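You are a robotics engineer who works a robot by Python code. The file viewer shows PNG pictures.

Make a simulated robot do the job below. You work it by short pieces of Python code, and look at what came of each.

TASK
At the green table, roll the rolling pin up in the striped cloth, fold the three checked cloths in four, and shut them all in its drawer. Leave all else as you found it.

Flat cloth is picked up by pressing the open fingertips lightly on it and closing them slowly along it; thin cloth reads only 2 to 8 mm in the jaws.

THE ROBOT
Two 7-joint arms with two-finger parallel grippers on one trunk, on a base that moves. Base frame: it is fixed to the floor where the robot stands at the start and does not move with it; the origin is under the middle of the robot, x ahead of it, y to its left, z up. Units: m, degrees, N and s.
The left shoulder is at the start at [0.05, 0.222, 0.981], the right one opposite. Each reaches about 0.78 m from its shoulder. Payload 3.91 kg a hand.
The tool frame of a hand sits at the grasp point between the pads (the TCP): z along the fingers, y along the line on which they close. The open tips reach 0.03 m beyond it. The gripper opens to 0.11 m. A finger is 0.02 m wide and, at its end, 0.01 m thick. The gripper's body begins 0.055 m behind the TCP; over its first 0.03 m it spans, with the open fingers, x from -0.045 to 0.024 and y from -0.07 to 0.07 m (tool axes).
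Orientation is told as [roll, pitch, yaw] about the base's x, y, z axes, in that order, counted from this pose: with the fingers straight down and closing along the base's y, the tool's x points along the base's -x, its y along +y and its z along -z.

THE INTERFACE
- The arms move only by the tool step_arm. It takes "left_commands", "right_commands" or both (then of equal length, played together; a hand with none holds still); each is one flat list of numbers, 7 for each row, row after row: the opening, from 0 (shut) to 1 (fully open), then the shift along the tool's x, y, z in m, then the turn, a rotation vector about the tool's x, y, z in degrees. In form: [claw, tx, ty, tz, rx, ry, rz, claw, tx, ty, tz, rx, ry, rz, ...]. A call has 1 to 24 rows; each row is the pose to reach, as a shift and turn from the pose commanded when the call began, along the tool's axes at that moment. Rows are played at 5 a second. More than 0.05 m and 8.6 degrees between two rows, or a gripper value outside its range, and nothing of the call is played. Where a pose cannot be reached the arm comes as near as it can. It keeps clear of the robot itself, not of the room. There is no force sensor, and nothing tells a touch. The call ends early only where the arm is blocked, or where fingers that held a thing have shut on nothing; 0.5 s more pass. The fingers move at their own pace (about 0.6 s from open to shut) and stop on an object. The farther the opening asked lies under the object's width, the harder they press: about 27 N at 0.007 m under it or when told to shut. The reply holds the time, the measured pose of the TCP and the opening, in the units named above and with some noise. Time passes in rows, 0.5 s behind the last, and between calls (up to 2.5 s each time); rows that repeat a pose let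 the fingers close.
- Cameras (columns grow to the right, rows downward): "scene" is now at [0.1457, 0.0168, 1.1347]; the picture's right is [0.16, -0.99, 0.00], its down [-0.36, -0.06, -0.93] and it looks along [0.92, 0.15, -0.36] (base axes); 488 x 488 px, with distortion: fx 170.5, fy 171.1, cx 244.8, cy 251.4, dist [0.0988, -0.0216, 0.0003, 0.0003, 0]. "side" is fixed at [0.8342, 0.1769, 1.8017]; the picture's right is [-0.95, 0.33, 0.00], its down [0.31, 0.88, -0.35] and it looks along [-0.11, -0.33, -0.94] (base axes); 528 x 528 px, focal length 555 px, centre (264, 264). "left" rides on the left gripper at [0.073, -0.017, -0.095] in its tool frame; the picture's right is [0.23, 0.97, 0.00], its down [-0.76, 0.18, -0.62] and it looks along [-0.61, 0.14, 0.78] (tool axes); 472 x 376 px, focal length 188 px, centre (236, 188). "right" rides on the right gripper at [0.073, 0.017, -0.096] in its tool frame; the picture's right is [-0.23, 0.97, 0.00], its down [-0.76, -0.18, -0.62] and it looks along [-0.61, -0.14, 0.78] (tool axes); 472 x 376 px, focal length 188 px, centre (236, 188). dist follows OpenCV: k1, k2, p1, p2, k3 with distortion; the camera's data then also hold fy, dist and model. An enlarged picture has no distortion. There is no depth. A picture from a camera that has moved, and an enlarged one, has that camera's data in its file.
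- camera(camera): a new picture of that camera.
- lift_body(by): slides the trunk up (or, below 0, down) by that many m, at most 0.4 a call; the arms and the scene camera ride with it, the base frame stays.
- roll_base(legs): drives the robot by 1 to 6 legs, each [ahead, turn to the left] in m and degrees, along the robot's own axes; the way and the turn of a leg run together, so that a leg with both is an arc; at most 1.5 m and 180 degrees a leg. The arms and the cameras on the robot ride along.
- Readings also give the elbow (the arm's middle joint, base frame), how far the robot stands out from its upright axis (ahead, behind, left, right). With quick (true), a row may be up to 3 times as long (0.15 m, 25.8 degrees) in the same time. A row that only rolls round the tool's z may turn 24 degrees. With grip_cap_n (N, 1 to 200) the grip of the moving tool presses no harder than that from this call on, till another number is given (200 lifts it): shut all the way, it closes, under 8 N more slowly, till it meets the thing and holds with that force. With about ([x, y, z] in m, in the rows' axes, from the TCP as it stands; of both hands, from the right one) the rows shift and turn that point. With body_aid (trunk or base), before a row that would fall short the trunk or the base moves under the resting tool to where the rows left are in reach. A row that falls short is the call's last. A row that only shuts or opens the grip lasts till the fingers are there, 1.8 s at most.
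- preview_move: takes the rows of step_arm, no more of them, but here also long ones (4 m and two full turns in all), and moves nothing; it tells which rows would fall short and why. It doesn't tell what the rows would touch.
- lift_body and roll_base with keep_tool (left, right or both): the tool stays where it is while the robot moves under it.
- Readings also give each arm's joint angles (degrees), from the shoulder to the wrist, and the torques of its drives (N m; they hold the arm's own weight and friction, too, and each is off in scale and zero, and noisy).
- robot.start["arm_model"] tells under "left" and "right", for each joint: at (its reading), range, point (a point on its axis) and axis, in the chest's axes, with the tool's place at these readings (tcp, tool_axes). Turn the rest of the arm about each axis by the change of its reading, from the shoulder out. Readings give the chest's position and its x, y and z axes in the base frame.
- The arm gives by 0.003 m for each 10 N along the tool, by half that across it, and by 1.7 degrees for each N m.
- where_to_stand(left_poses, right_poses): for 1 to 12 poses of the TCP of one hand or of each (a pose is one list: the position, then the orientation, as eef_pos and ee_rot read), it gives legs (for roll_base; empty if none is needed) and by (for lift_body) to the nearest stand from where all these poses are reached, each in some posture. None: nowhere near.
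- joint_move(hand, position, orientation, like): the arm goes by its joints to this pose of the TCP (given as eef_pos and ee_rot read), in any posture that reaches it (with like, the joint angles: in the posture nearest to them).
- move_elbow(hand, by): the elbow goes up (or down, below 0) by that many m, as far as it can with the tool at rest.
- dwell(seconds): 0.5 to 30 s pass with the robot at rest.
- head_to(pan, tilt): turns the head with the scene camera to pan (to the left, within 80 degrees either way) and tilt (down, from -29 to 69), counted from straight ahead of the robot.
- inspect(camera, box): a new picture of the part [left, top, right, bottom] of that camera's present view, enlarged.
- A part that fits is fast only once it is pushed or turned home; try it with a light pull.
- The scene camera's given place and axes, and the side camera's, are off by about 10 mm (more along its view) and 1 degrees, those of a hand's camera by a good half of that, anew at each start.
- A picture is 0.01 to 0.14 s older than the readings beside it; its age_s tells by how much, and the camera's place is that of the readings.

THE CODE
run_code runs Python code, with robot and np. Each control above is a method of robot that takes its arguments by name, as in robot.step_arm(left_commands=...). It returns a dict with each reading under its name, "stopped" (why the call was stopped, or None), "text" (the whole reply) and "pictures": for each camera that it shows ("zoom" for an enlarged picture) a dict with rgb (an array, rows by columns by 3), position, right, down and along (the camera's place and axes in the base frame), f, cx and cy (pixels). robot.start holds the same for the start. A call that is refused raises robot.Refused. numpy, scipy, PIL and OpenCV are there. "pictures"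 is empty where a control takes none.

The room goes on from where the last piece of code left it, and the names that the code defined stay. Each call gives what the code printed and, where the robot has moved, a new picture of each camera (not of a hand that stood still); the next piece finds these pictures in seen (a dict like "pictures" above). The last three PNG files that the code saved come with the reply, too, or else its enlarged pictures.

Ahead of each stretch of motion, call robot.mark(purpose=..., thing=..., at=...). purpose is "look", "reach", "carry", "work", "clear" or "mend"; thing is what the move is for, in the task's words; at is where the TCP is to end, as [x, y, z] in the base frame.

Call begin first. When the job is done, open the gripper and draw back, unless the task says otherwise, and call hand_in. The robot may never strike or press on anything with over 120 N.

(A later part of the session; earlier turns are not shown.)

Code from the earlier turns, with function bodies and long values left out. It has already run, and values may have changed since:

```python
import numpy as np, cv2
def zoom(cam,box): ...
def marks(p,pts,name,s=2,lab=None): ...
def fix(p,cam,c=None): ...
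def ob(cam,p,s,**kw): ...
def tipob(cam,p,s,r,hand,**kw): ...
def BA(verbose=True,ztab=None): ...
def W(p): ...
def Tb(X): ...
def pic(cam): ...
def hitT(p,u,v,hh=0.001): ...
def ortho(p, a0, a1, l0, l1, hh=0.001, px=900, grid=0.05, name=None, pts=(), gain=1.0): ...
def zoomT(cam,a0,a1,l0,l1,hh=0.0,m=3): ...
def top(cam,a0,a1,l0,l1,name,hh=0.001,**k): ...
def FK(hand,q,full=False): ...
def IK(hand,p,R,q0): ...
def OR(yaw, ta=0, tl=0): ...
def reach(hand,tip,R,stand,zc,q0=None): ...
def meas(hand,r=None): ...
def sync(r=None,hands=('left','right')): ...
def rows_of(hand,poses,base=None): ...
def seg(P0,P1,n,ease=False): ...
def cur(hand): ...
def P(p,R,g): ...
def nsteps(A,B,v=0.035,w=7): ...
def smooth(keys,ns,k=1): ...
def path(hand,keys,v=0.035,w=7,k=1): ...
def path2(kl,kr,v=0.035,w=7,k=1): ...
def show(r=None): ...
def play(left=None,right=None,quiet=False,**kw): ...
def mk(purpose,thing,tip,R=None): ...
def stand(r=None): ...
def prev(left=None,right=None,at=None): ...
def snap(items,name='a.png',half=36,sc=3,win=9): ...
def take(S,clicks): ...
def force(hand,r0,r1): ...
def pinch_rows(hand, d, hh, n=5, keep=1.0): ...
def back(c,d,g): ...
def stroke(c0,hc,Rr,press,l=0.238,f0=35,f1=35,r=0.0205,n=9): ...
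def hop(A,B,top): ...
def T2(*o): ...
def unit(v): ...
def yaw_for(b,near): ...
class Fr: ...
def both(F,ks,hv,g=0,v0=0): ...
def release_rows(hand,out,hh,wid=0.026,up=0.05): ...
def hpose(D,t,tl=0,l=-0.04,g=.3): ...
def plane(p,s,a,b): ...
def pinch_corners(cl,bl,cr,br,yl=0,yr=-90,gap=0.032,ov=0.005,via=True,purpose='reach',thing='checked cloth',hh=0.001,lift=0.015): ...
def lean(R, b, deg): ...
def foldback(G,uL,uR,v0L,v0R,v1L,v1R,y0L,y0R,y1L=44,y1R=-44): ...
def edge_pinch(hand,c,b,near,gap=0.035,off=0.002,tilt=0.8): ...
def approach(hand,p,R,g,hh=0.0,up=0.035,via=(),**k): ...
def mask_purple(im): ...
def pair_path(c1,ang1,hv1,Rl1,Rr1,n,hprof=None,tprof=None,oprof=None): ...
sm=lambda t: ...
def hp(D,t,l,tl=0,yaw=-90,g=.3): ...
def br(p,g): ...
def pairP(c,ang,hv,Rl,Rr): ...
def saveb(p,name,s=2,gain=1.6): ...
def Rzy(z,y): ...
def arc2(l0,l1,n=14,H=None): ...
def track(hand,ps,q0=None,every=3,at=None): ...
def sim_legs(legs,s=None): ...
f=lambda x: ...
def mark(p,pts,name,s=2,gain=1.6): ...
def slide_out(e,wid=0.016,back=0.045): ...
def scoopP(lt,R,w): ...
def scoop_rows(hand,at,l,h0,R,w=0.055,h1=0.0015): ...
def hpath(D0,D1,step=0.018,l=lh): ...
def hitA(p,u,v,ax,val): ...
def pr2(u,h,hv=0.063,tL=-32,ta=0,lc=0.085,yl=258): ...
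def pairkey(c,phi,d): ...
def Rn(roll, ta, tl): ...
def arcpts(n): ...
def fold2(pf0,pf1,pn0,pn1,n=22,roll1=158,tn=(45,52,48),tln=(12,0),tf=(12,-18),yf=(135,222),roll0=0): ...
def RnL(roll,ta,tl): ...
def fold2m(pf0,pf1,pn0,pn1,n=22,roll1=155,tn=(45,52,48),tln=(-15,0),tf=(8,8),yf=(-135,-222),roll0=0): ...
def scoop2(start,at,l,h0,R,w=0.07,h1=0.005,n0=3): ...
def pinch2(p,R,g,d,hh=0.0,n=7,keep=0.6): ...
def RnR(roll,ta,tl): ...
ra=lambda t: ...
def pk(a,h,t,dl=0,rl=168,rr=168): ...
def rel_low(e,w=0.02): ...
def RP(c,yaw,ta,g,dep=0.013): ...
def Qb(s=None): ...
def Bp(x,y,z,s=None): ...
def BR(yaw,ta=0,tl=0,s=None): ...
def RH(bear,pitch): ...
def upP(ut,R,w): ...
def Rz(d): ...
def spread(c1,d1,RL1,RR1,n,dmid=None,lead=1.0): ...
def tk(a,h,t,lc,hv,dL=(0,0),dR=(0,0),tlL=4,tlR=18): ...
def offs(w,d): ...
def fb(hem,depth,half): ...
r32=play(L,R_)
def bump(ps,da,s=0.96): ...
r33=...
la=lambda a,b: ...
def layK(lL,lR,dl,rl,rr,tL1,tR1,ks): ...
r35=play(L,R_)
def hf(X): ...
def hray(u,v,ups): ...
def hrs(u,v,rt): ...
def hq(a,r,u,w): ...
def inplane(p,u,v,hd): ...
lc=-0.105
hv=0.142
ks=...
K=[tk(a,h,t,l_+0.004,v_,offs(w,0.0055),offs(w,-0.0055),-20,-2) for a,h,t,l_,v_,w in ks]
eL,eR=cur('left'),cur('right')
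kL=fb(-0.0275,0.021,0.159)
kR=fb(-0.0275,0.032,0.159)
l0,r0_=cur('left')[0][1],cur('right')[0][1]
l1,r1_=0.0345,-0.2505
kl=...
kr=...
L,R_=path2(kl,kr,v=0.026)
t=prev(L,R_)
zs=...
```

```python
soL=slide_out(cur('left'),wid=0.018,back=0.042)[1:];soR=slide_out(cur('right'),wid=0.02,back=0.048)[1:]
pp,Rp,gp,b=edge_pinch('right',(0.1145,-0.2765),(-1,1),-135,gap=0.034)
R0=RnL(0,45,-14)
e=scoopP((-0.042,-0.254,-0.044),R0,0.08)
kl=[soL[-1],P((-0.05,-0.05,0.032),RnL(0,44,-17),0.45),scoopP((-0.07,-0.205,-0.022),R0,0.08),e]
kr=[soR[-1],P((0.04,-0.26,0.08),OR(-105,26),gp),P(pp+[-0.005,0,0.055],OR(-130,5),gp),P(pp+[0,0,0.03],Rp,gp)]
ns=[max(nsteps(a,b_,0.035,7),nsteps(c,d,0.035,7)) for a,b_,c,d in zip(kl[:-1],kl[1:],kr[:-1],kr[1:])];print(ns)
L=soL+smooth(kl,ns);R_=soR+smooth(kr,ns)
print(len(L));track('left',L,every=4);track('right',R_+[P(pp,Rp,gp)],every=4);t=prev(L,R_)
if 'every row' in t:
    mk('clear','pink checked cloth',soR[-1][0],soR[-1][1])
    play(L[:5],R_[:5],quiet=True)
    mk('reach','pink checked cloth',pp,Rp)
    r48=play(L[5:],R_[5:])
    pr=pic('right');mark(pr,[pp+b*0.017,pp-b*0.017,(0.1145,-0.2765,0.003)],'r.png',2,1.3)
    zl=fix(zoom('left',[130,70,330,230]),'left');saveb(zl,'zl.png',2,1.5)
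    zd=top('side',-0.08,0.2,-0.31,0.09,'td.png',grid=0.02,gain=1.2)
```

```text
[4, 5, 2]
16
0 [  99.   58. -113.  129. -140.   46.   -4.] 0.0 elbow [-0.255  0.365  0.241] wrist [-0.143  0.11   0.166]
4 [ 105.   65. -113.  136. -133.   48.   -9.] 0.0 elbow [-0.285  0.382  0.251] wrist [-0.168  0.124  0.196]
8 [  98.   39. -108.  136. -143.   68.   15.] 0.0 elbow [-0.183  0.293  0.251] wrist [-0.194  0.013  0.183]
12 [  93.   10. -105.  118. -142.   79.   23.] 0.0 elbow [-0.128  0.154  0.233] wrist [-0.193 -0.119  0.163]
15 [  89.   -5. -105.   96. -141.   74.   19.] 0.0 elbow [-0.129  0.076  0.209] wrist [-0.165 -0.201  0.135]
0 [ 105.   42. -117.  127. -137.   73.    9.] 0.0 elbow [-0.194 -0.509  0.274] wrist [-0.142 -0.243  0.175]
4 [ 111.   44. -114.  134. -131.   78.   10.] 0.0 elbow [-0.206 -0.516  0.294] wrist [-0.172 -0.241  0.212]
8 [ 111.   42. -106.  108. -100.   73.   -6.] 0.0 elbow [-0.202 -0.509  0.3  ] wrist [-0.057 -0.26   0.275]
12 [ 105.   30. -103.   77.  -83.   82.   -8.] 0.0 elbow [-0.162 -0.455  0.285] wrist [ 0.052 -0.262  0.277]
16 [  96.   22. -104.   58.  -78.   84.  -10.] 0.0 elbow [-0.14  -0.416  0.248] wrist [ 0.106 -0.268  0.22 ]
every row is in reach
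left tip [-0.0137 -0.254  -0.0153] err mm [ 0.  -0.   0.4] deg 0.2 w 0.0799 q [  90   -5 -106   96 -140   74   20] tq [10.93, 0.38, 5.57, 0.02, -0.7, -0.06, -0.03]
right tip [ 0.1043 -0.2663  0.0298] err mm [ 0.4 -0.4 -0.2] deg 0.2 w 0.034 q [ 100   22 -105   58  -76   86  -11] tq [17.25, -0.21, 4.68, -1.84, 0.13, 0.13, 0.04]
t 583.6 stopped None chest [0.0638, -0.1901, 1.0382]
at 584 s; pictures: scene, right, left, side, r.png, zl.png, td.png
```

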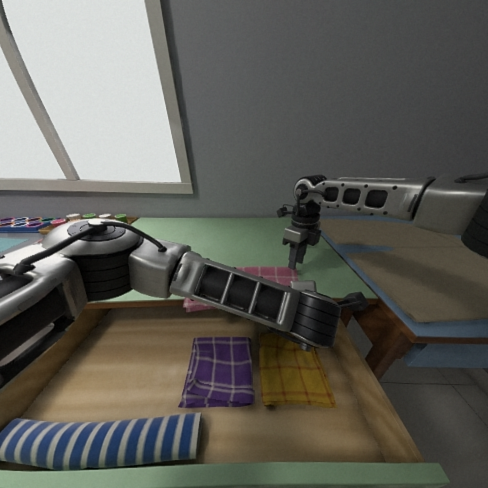

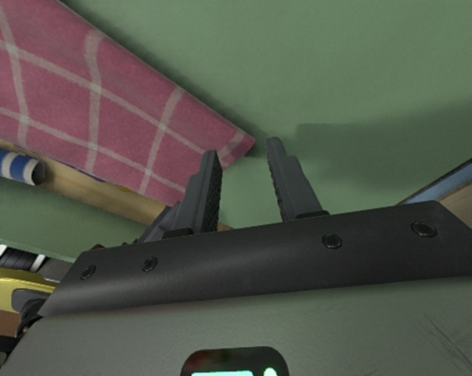

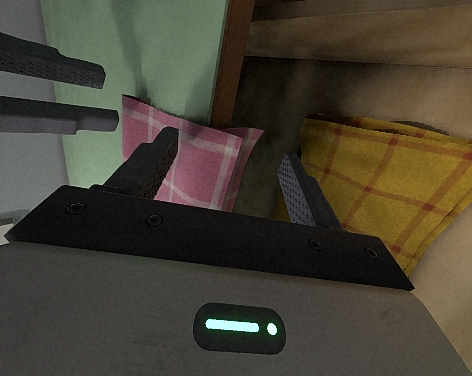

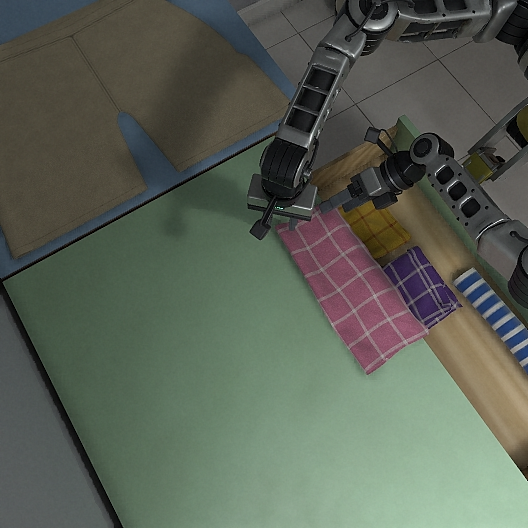

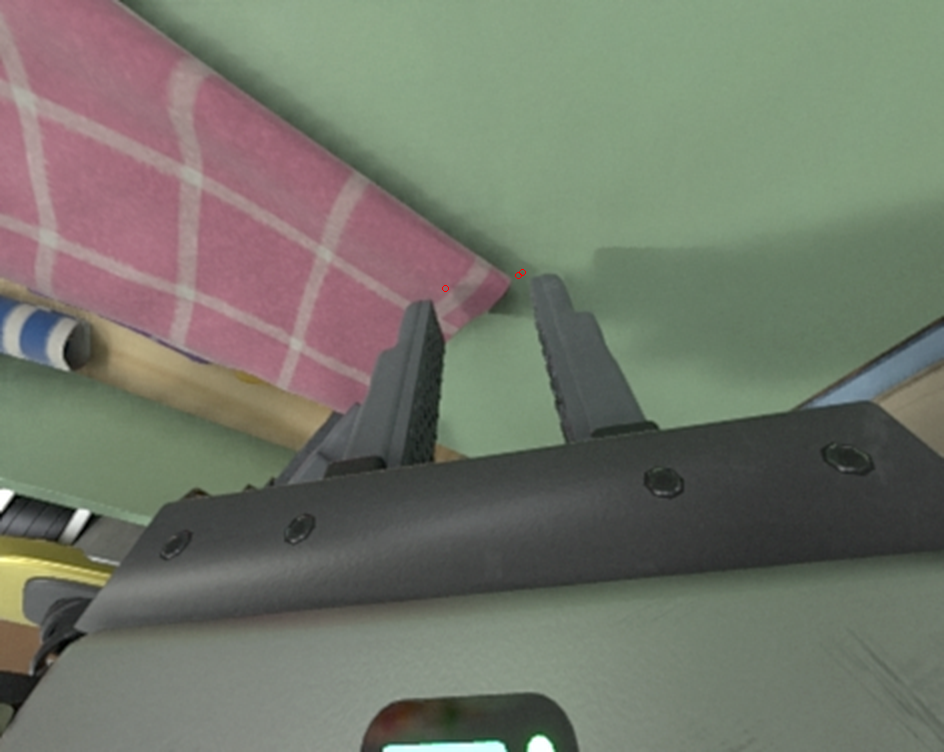

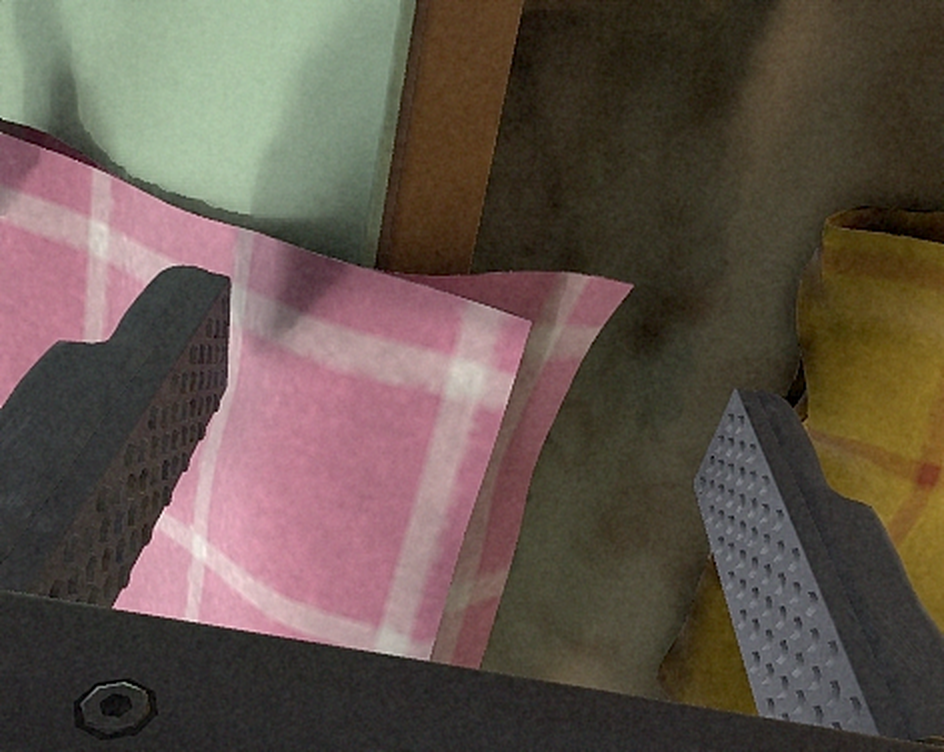

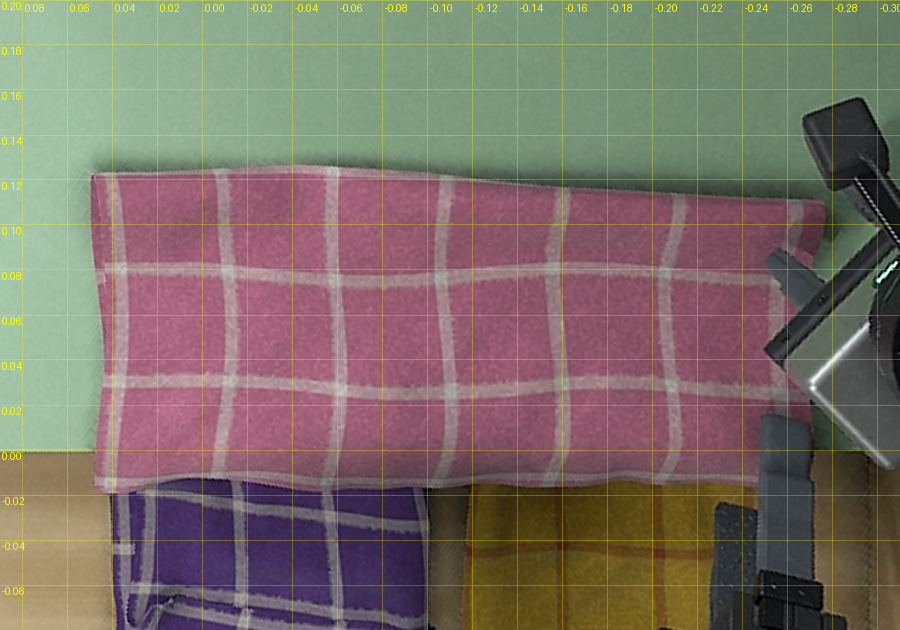

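```python
zr=fix(zoom('right',[200,100,290,172]),'right');saveb(zr,'zr.png',2,1.5)
zl2=fix(zoom('left',[100,75,200,155]),'left');saveb(zl2,'zl2.png',2,1.5)
print([np.round(hitT(pr,510/2,284/2,h_),4) for h_ in(0.003,0.008,0.013)])
for n,(u,v) in dict(low=(633,285),top=(531,322),edge=(385,271)).items(): print(n,[np.round(hitA(zl,u/2,v/2,1,l_),4) for l_ in(-0.268,-0.274)])
```

```text
[array([ 0.1096, -0.2758,  0.003 ]), array([ 0.1113, -0.2742,  0.008 ]), array([ 0.113 , -0.2725,  0.013 ])]
low [array([ 0.0108, -0.268 , -0.0911]), array([-0.0222, -0.274 , -0.0397])]
top [array([-0.0251, -0.268 , -0.0112]), array([-0.048 , -0.274 ,  0.0178])]
edge [array([ 0.0036, -0.268 , -0.0076]), array([-0.0274, -0.274 ,  0.0205])]
at 584 s; pictures: zr.png, zl2.png
```

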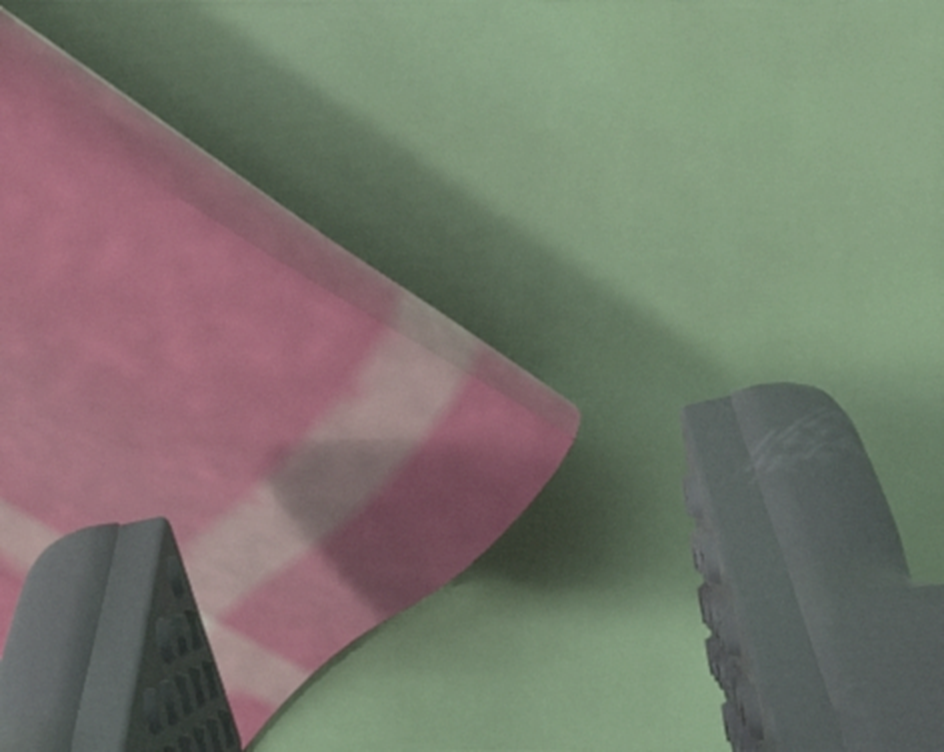

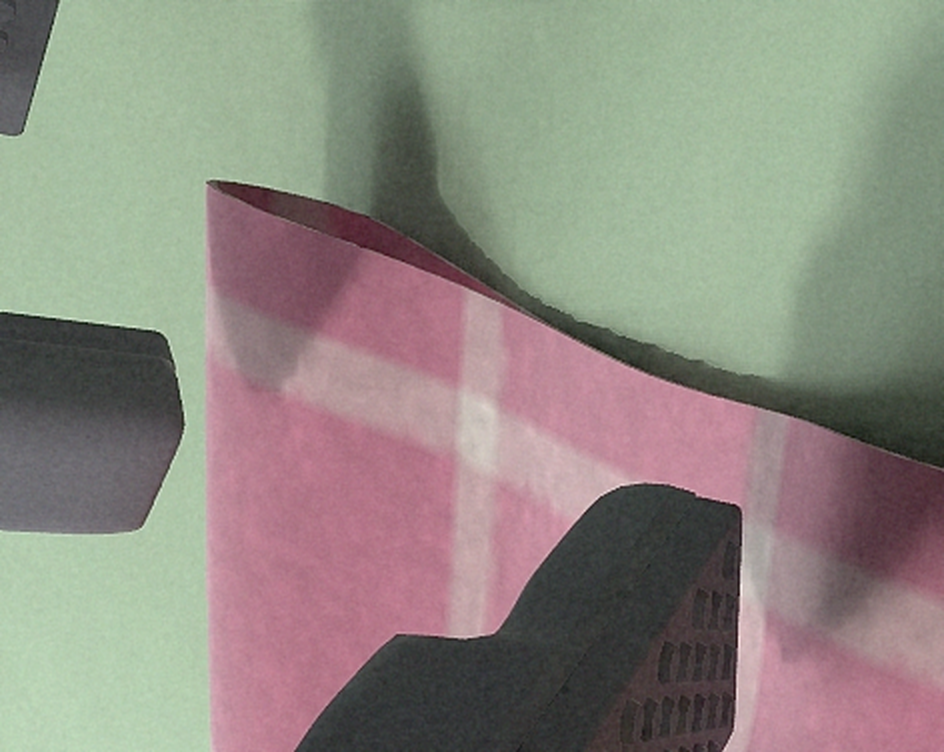

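```python
cf,e_=T2((zr,2,578,415),(zl2,2,208,183));print(cf,e_)
pp,Rp,gp,b=edge_pinch('right',(0.1125,-0.2745),(-1,1),-135,gap=0.034)
m=scoopP((-0.026,-0.254,-0.046),R0,0.082)
L=[m]+scoop2(m,-0.0085,-0.254,-0.042,R0,w=0.082,h1=0.008,n0=2)
R_=seg(cur('right'),P(pp,Rp,gp),4,True);R_+=pinch2(pp,Rp,gp,b)
t=prev(L,R_)
r49=play(L,R_)
print(force('right',r48,r49),force('left',r48,r49))
zl=fix(zoom('left',[140,70,320,214]),'left');saveb(zl,'zl.png',2,1.5)
zr=fix(zoom('right',[150,70,330,210]),'right');saveb(zr,'zr.png',2,1.6)
zd=top('side',-0.08,0.2,-0.31,0.09,'td.png',grid=0.02,gain=1.2)
```

```text
[ 0.1152 -0.2712  0.0145] [0.0001, 0.0001]
every row is in reach
left tip [-0.0065 -0.2538  0.0094] err mm [0.9 0.2 0.3] deg 0.2 w 0.0017 q [  92   -4 -103   96 -138   74   17] tq [10.55, -1.94, 5.38, 0.34, -0.35, -0.17, 0.01]
right tip [ 0.0969 -0.258   0.0036] err mm [ 1.3 -0.4  3.6] deg 0.3 w 0.0037 q [  98   22 -105   61  -77   83   -8] tq [13.16, -0.36, 3.07, -0.7, 0.05, -0.25, 0.11]
t 586.1 stopped None chest [0.0634, -0.1902, 1.0382]
[-0.017  -0.8002  7.8141] [0.6955 3.3075 1.5426]
at 587 s; pictures: scene, right, left, side, zl.png, zr.png, td.png
```

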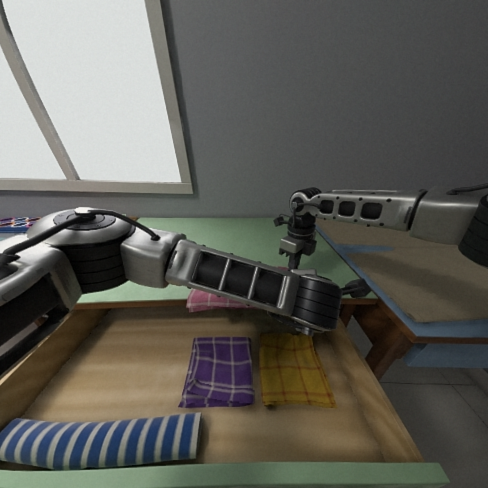

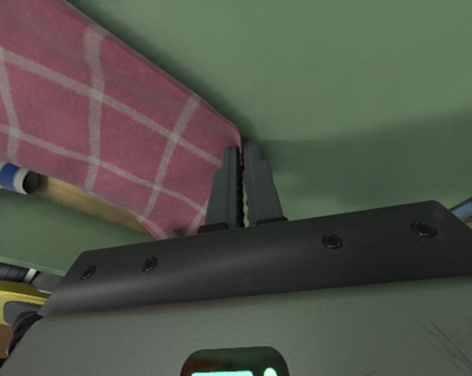

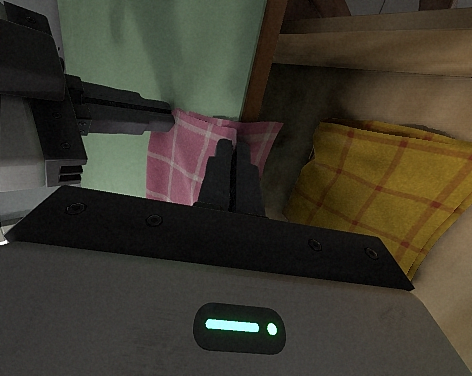

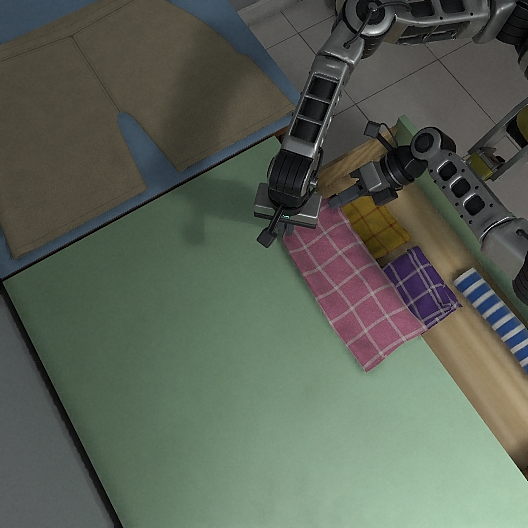

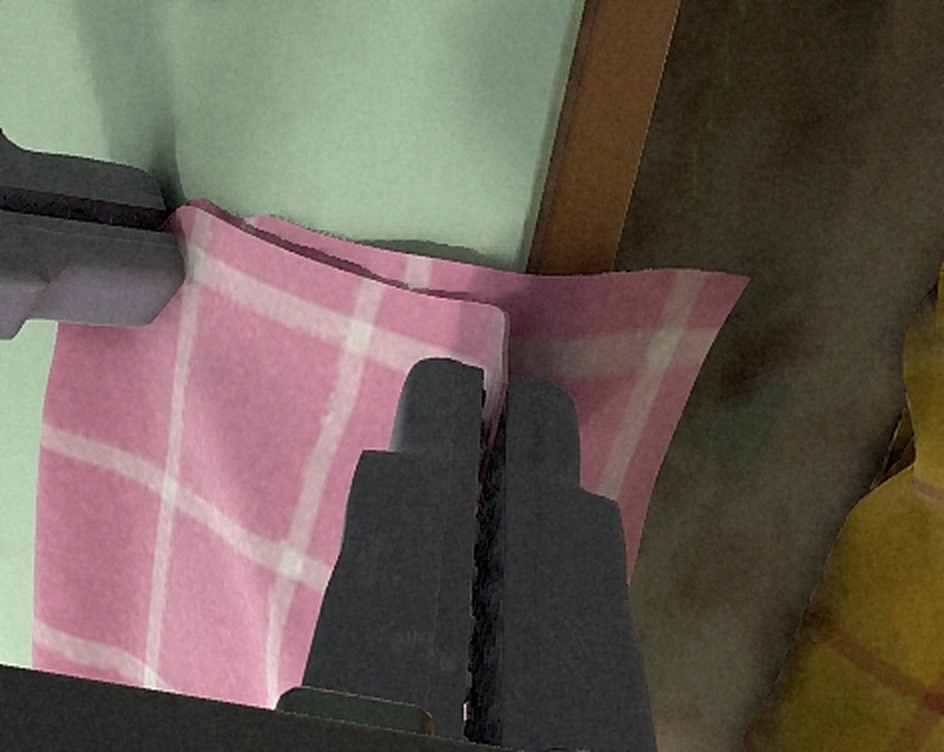

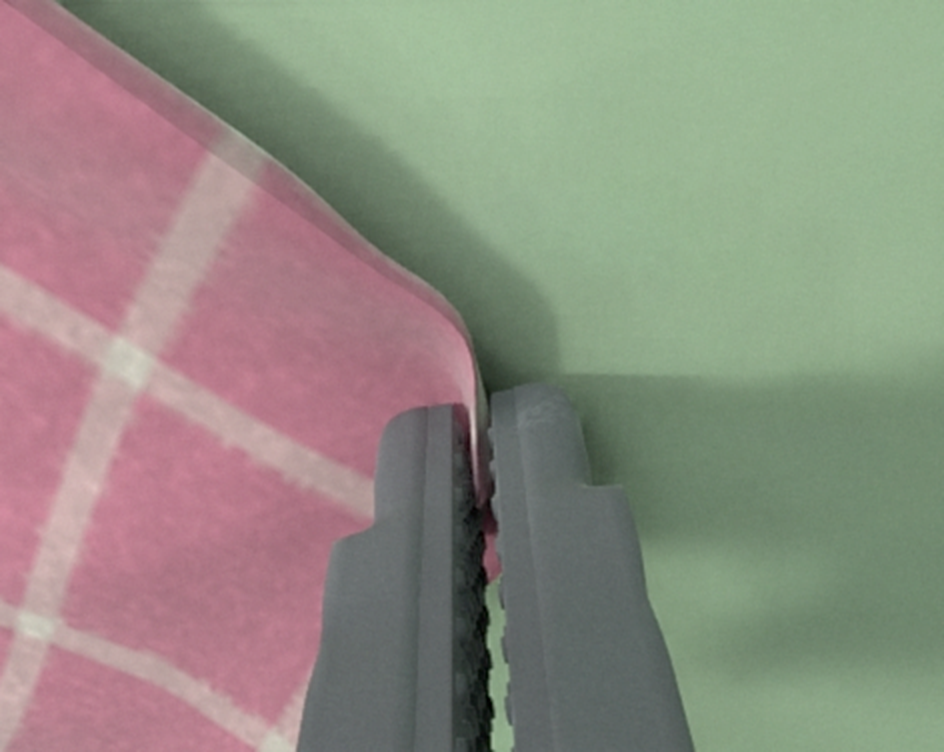

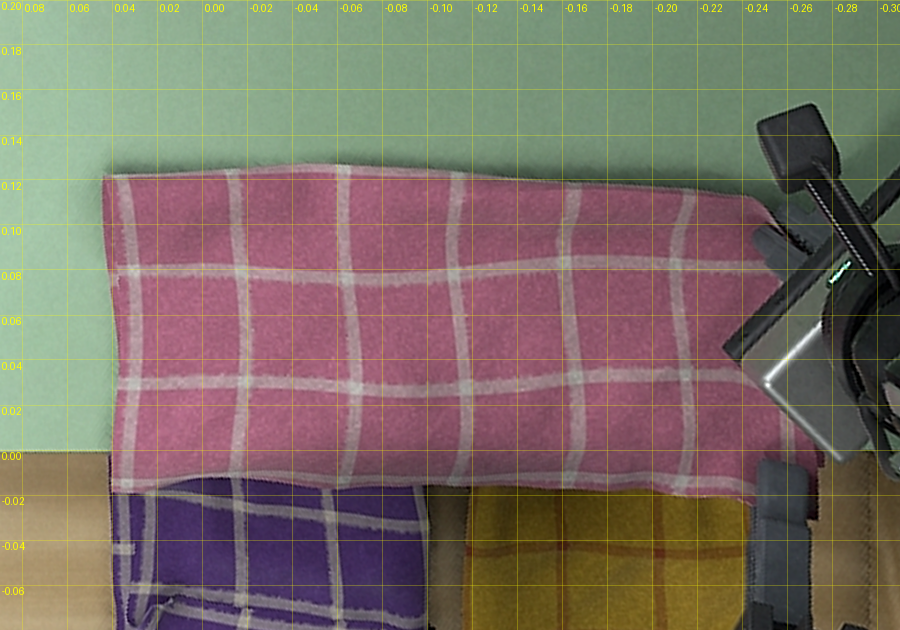

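```python
zs=zoomT('scene',-0.04,0.02,-0.30,-0.2,hh=-0.02,m=10);saveb(zs,'zs.png',2,2)
zd=zoomT('side',-0.05,0.04,-0.30,-0.22,hh=-0.0,m=6);saveb(zd,'zd.png',2,1.5)
for n,(u,v) in dict(low=(748,279),x=(665,352),edge=(528,273),s2=(420,258),top2=(372,280)).items(): print(n,[np.round(hitA(zl,u/2,v/2,0,a_),4) for a_ in(-0.01,-0.02,-0.03)],np.round(hitT(zl,u/2,v/2,0.002),4))
```

```text
low [array([-0.01  , -0.2809, -0.05  ]), array([-0.02  , -0.2818, -0.0315]), array([-0.03  , -0.2827, -0.0131])] [-0.0382 -0.2835  0.002 ]
x [array([-0.01  , -0.2674, -0.0298]), array([-0.02  , -0.2698, -0.0136]), array([-0.03  , -0.2722,  0.0026])] [-0.0296 -0.2721  0.002 ]
edge [array([-0.01  , -0.2771,  0.0096]), array([-0.02  , -0.2784,  0.0215]), array([-0.03  , -0.2798,  0.0333])] [-0.0036 -0.2762  0.002 ]
s2 [array([-0.01  , -0.2772,  0.0298]), array([-0.02  , -0.2785,  0.0394]), array([-0.03  , -0.2798,  0.0491])] [ 0.019  -0.2734  0.002 ]
top2 [array([-0.01  , -0.2741,  0.0368]), array([-0.02  , -0.2757,  0.0456]), array([-0.03  , -0.2774,  0.0545])] [ 0.0293 -0.2676  0.002 ]
at 587 s; pictures: zs.png, zd.png
```

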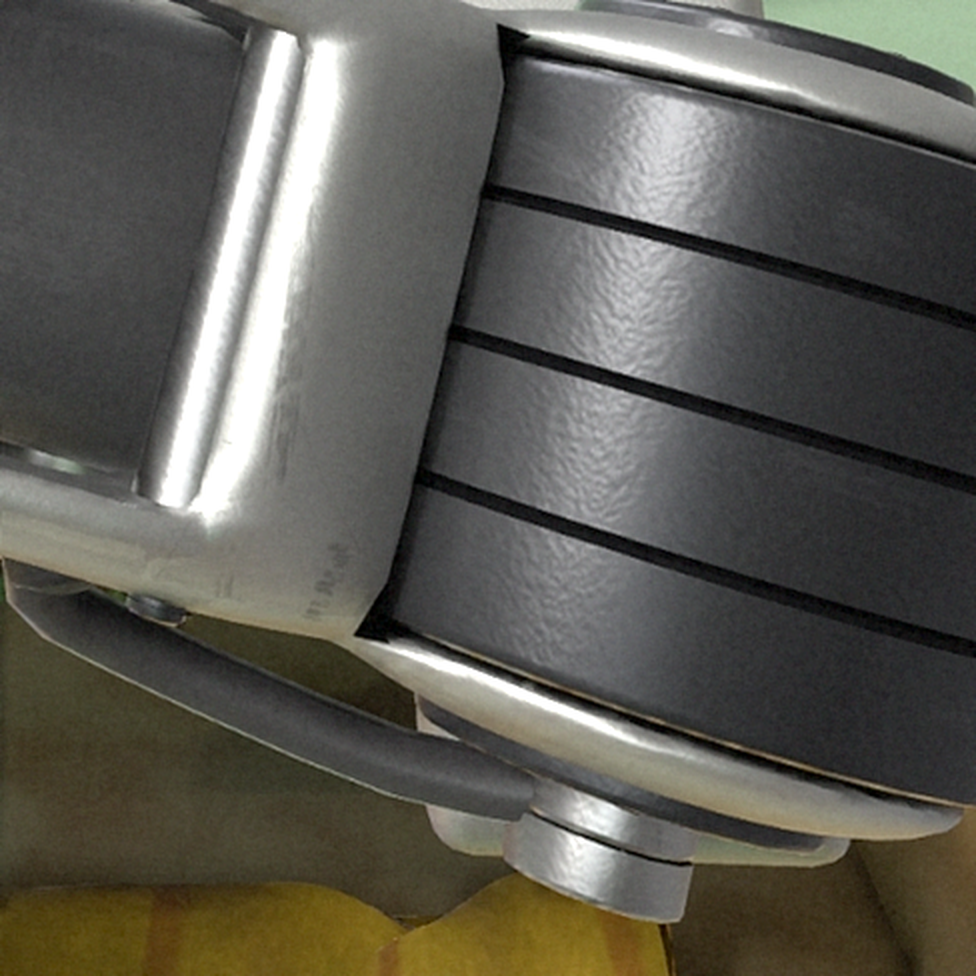

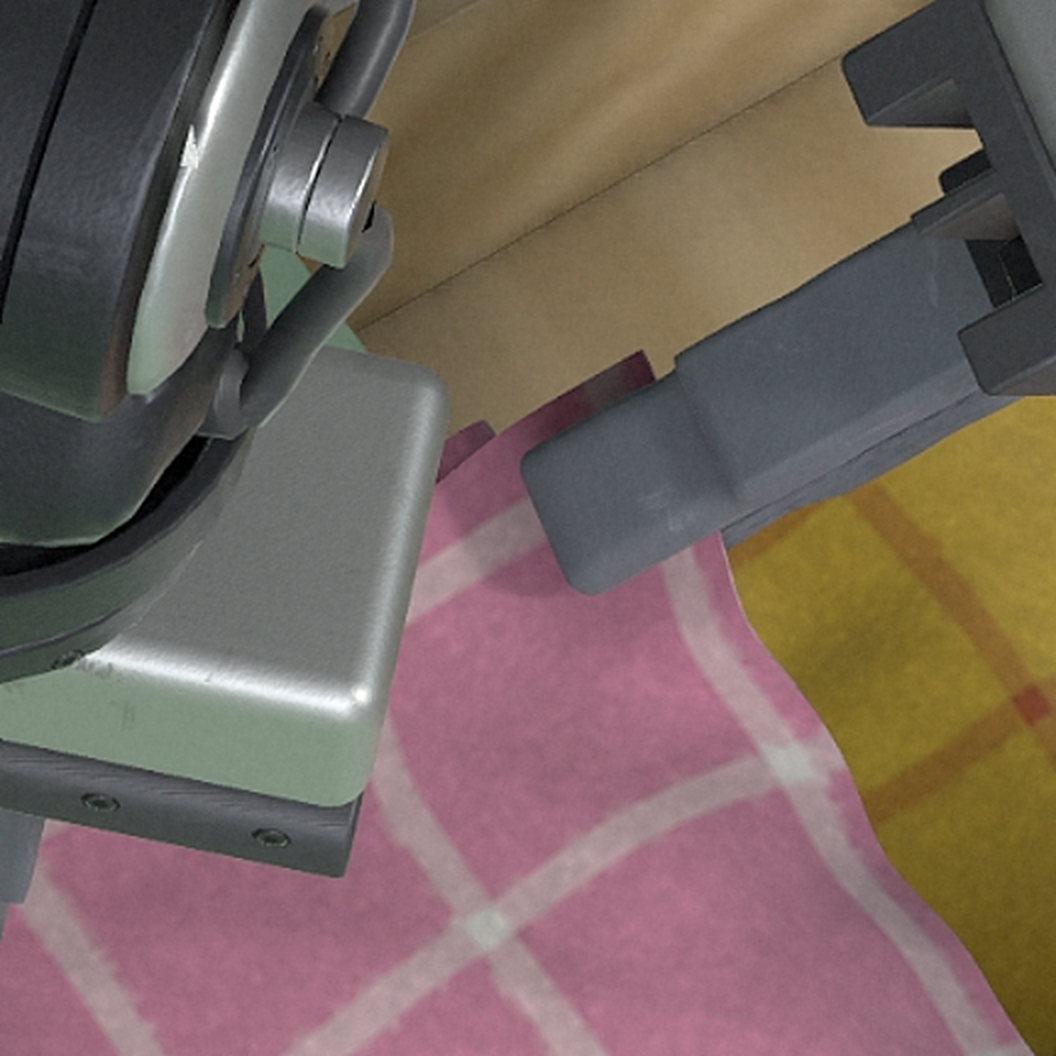

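```python
mk('mend','pink checked cloth',(-0.0075,-0.258,0.009),R0)
eL=cur('left');eR=cur('right')
so=slide_out(eL,wid=0.02,back=0.036)[1:]
L=so+smooth([so[-1],scoopP((-0.048,-0.257,-0.02),R0,0.065),scoopP((-0.036,-0.258,-0.052),R0,0.088)],[2,2])
q=eR[0]+[0,0,0.005]
R_=[P(q,eR[1],0)]*3+[P(q+[0.003*i,0,0],eR[1],0) for i in(1,2,3)]
t=prev(L,R_+[R_[-1]]*(len(L)-len(R_)))
r50=play(L,R_)
zl=fix(zoom('left',[130,70,330,230]),'left');saveb(zl,'zl.png',2,1.6)
zd=zoomT('side',-0.05,0.04,-0.30,-0.22,hh=-0.0,m=6);saveb(zd,'zd.png',2,1.5)
```

```text
every row is in reach
left tip [-0.0049 -0.2584 -0.0203] err mm [-0.  -0.4  0.5] deg 0.2 w 0.0881 q [  89   -6 -106   93 -141   72   18] tq [11.18, 0.29, 5.52, -0.03, -0.61, 0.05, -0.06]
right tip [ 0.105  -0.2579  0.0057] err mm [ 0.5 -0.4  0.7] deg 0.4 w 0.002 q [  98   20 -105   57  -77   84  -10] tq [16.66, 0.07, 4.63, -1.51, 0.05, 0.0, 0.05]
t 588.8 stopped None chest [0.0638, -0.1901, 1.0382]
at 589 s; pictures: scene, right, left, side, zl.png, zd.png
```

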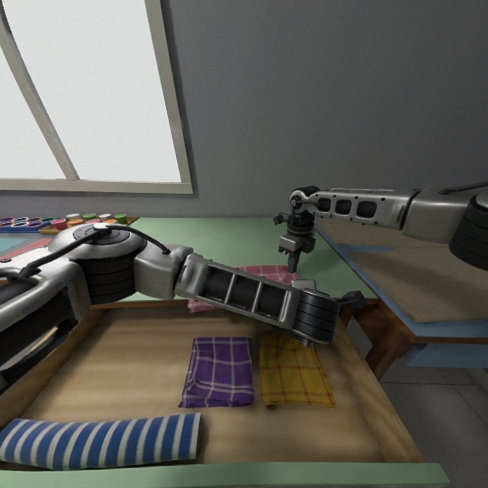

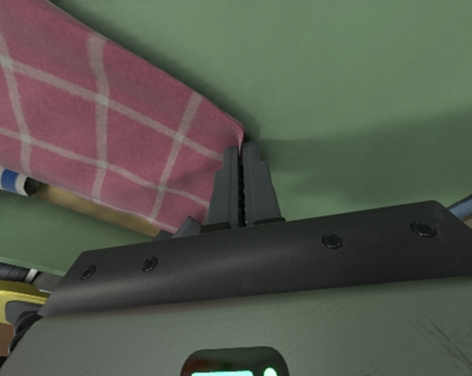

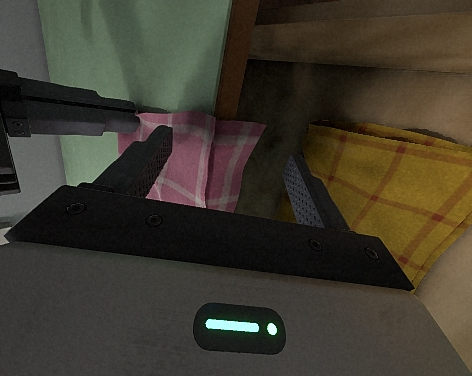

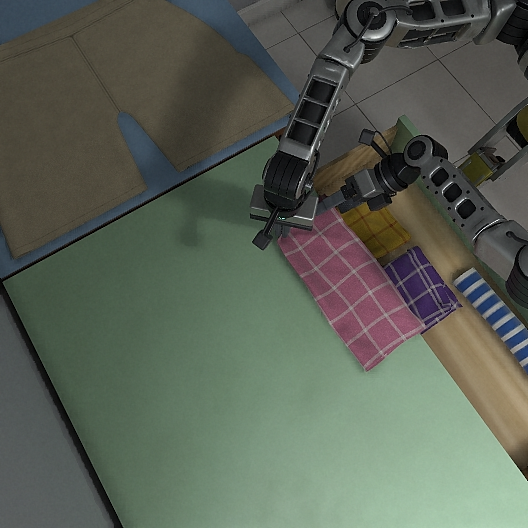

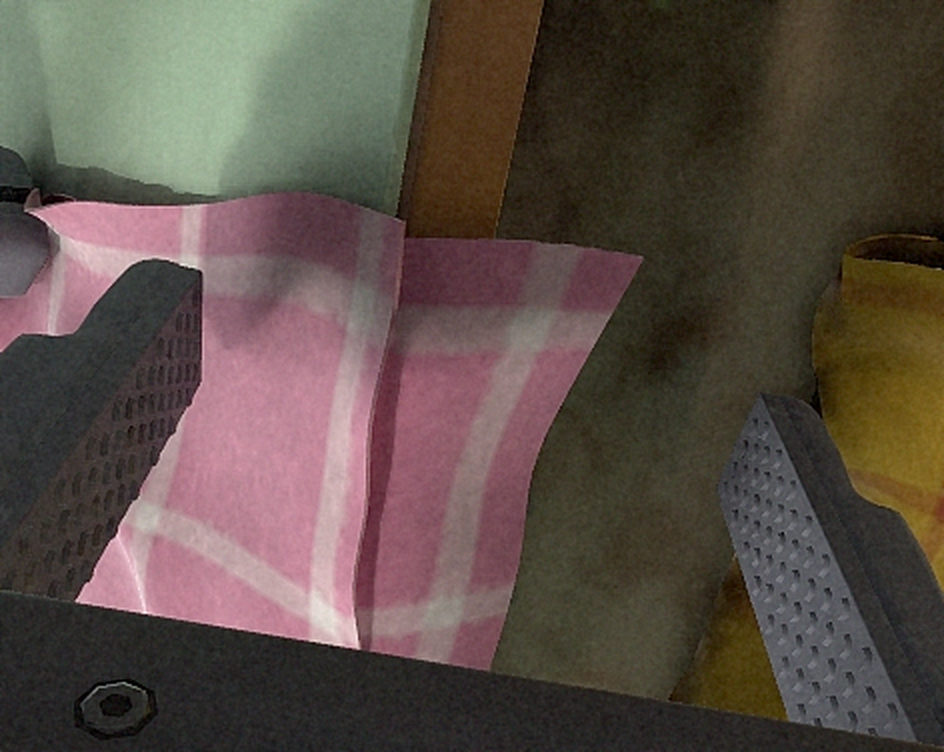

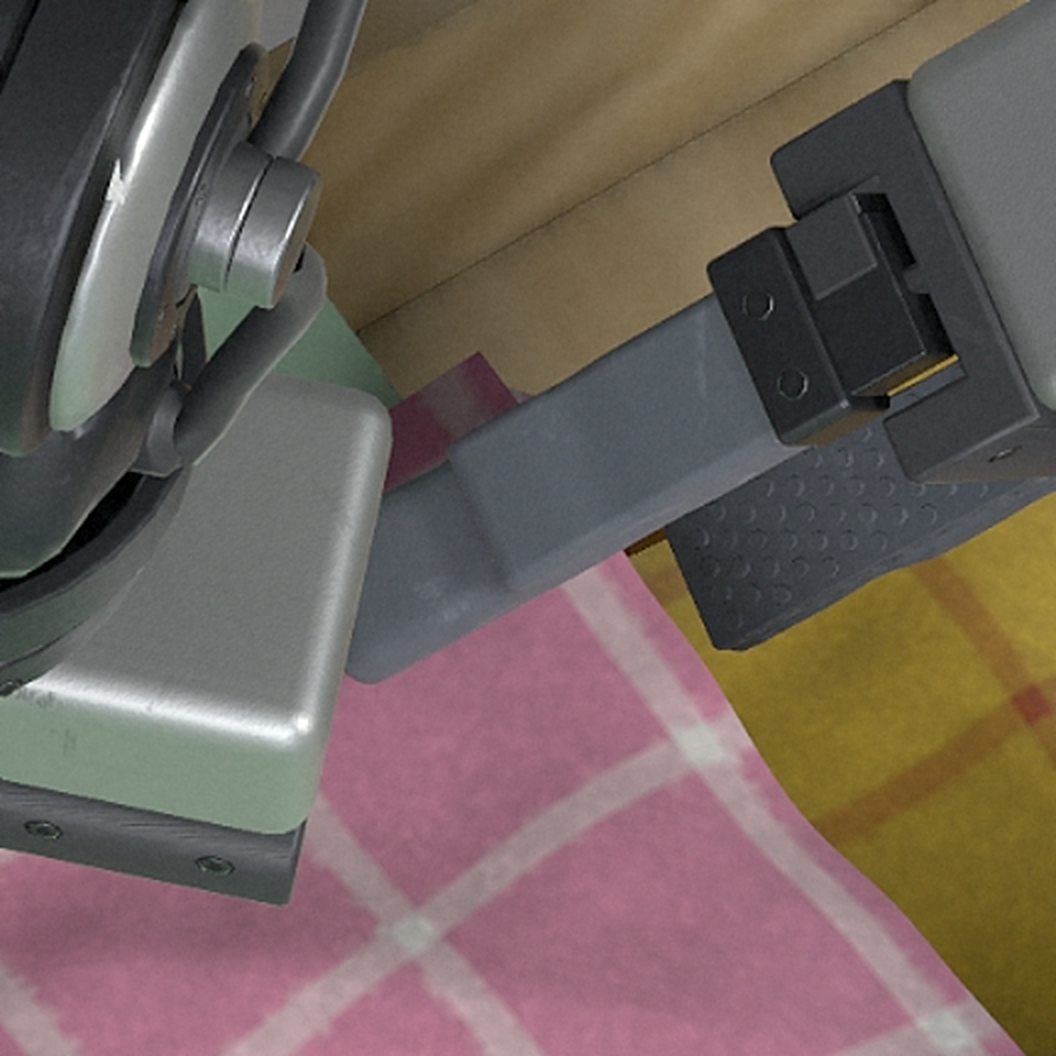

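```python
print('top corner',T2((zl,2,406,221),(zd,2,480,351)))
print('low corner',T2((zl,2,643,257),(zd,2,515,388)))
for n,(u,v) in dict(low=(643,257),x=(530,330),hem=(560,420),hem2=(525,520),hem3=(505,605),x2=(447,617),edge=(404,239)).items(): print(n,[np.round(hitA(zl,u/2,v/2,0,a_),4) for a_ in(-0.01,-0.02,-0.03)])
print('top x2',T2((zl,2,325,622),(zd,2,703,745)), 'second',T2((zl,2,145,520),(zd,2,413,935)))
```

```text
top corner (array([-0.011 , -0.2831,  0.0062]), [0.0, 0.0])
low corner (array([-0.0249, -0.2861, -0.0264]), [0.0017, 0.0017])
low [array([-0.01  , -0.2826, -0.0512]), array([-0.02  , -0.2838, -0.0355]), array([-0.03  , -0.2851, -0.0198])]
x [array([-0.01  , -0.2694, -0.0248]), array([-0.02  , -0.2721, -0.0121]), array([-0.03  , -0.2749,  0.0006])]
hem [array([-0.01  , -0.2533, -0.0392]), array([-0.02  , -0.2579, -0.0248]), array([-0.03  , -0.2625, -0.0105])]
hem2 [array([-0.01  , -0.234 , -0.0364]), array([-0.02  , -0.2408, -0.0223]), array([-0.03  , -0.2476, -0.0083])]
hem3 [array([-0.01  , -0.2157, -0.0369]), array([-0.02  , -0.2246, -0.0228]), array([-0.03  , -0.2334, -0.0087])]
x2 [array([-0.01  , -0.2174, -0.0204]), array([-0.02  , -0.226 , -0.0082]), array([-0.03  , -0.2347,  0.004 ])]
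edge [array([-0.01  , -0.2808,  0.0051]), array([-0.02  , -0.2823,  0.0144]), array([-0.03  , -0.2837,  0.0237])]
top x2 (array([-0.0048, -0.2204,  0.0035]), [0.0004, 0.0004]) second (array([ 0.0444, -0.2169,  0.0077]), [0.0002, 0.0002])
at 589 s; pictures: none, as the robot has not moved
```

```python
print([ (r['left_grip_width'],r['right_grip_width']) for r in(r32,r33,r35,r49,r50)])
zl2=fix(zoom('left',[105,90,175,146]),'left');saveb(zl2,'zl2.png',2,1.8)
zr=fix(zoom('right',[195,105,285,177]),'right');saveb(zr,'zr.png',2,1.8)
zd=top('side',-0.08,0.2,-0.31,0.09,'td.png',grid=0.02,gain=1.2)
```

```text
[(0.0031, 0.0024), (0.0017, 0.0024), (0.0054, 0.0034), (0.0017, 0.0037), (0.0881, 0.002)]
at 589 s; pictures: zl2.png, zr.png, td.png
```

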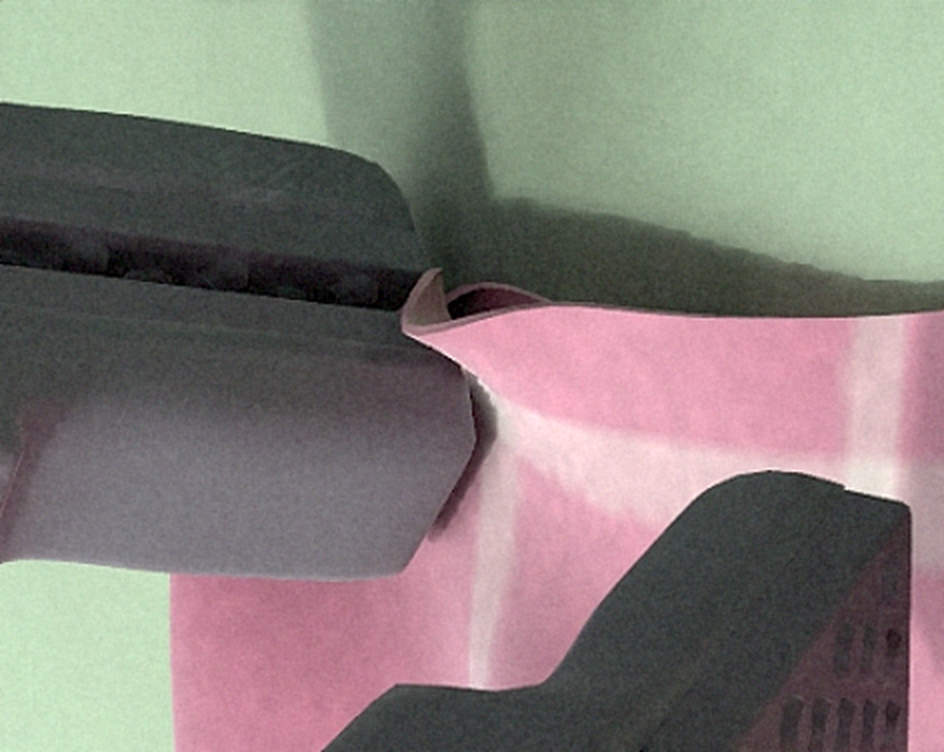

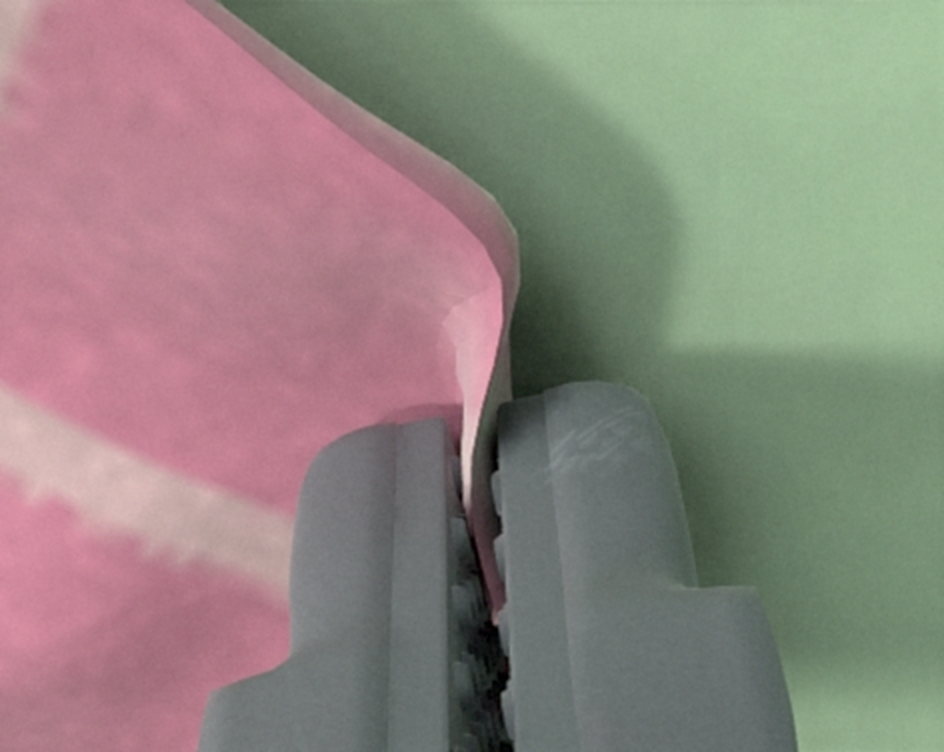

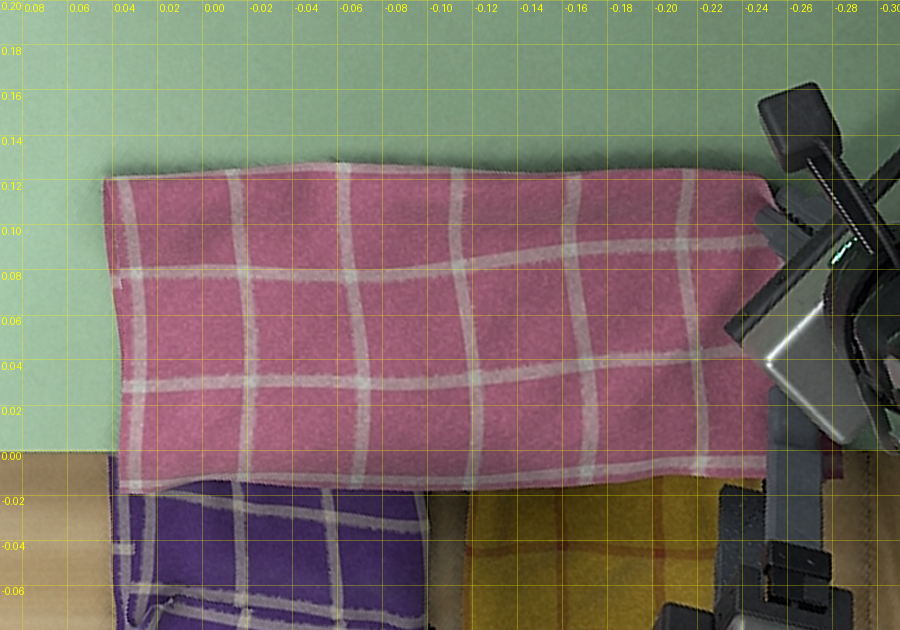

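```python
lt=-0.266
mk('mend','pink checked cloth',(0.0,lt,0.01),R0)
L=[scoopP((-0.040,-0.261,-0.038),R0,0.075),scoopP((-0.034,lt,-0.024),R0,0.062),scoopP((-0.023,lt,-0.015),R0,0.055),scoopP((-0.014,lt,-0.008),R0,0.048),scoopP((-0.008,lt,-0.002),R0,0.04),scoopP((-0.004,lt,0.004),R0,0.03),scoopP((-0.001,lt,0.009),R0,0.02),scoopP((0.0,lt,0.010),R0,0.0125)]
e=scoopP((0.0,lt,0.010),R0,0.003);L+=[P(e[0],R0,0)]*2
t=prev(L)
r51=play(L);print(force('left',r50,r51))
zl=fix(zoom('left',[160,80,310,200]),'left');saveb(zl,'zl.png',2,1.6)
zd=zoomT('side',-0.05,0.04,-0.30,-0.22,hh=-0.0,m=6);saveb(zd,'zd.png',2,1.5)
```

```text
every row is in reach
left tip [ 0.0008 -0.2658  0.0111] err mm [-0.2  0.2 -0. ] deg 0.2 w 0.0017 q [  92   -6 -102   92 -136   73   15] tq [11.4, -0.18, 5.59, -0.4, -0.44, -0.15, -0.1]
right tip [ 0.105  -0.2579  0.0056] err mm [ 0.5 -0.4  0.6] deg 0.4 w 0.002 q [  98   20 -105   57  -77   84  -10] tq [16.5, -0.28, 4.63, -1.48, 0.05, 0.0, 0.09]
t 591.3 stopped None chest [0.0638, -0.1901, 1.0382]
[-1.0906  1.6915  0.4686]
at 592 s; pictures: scene, left, side, zl.png, zd.png
```

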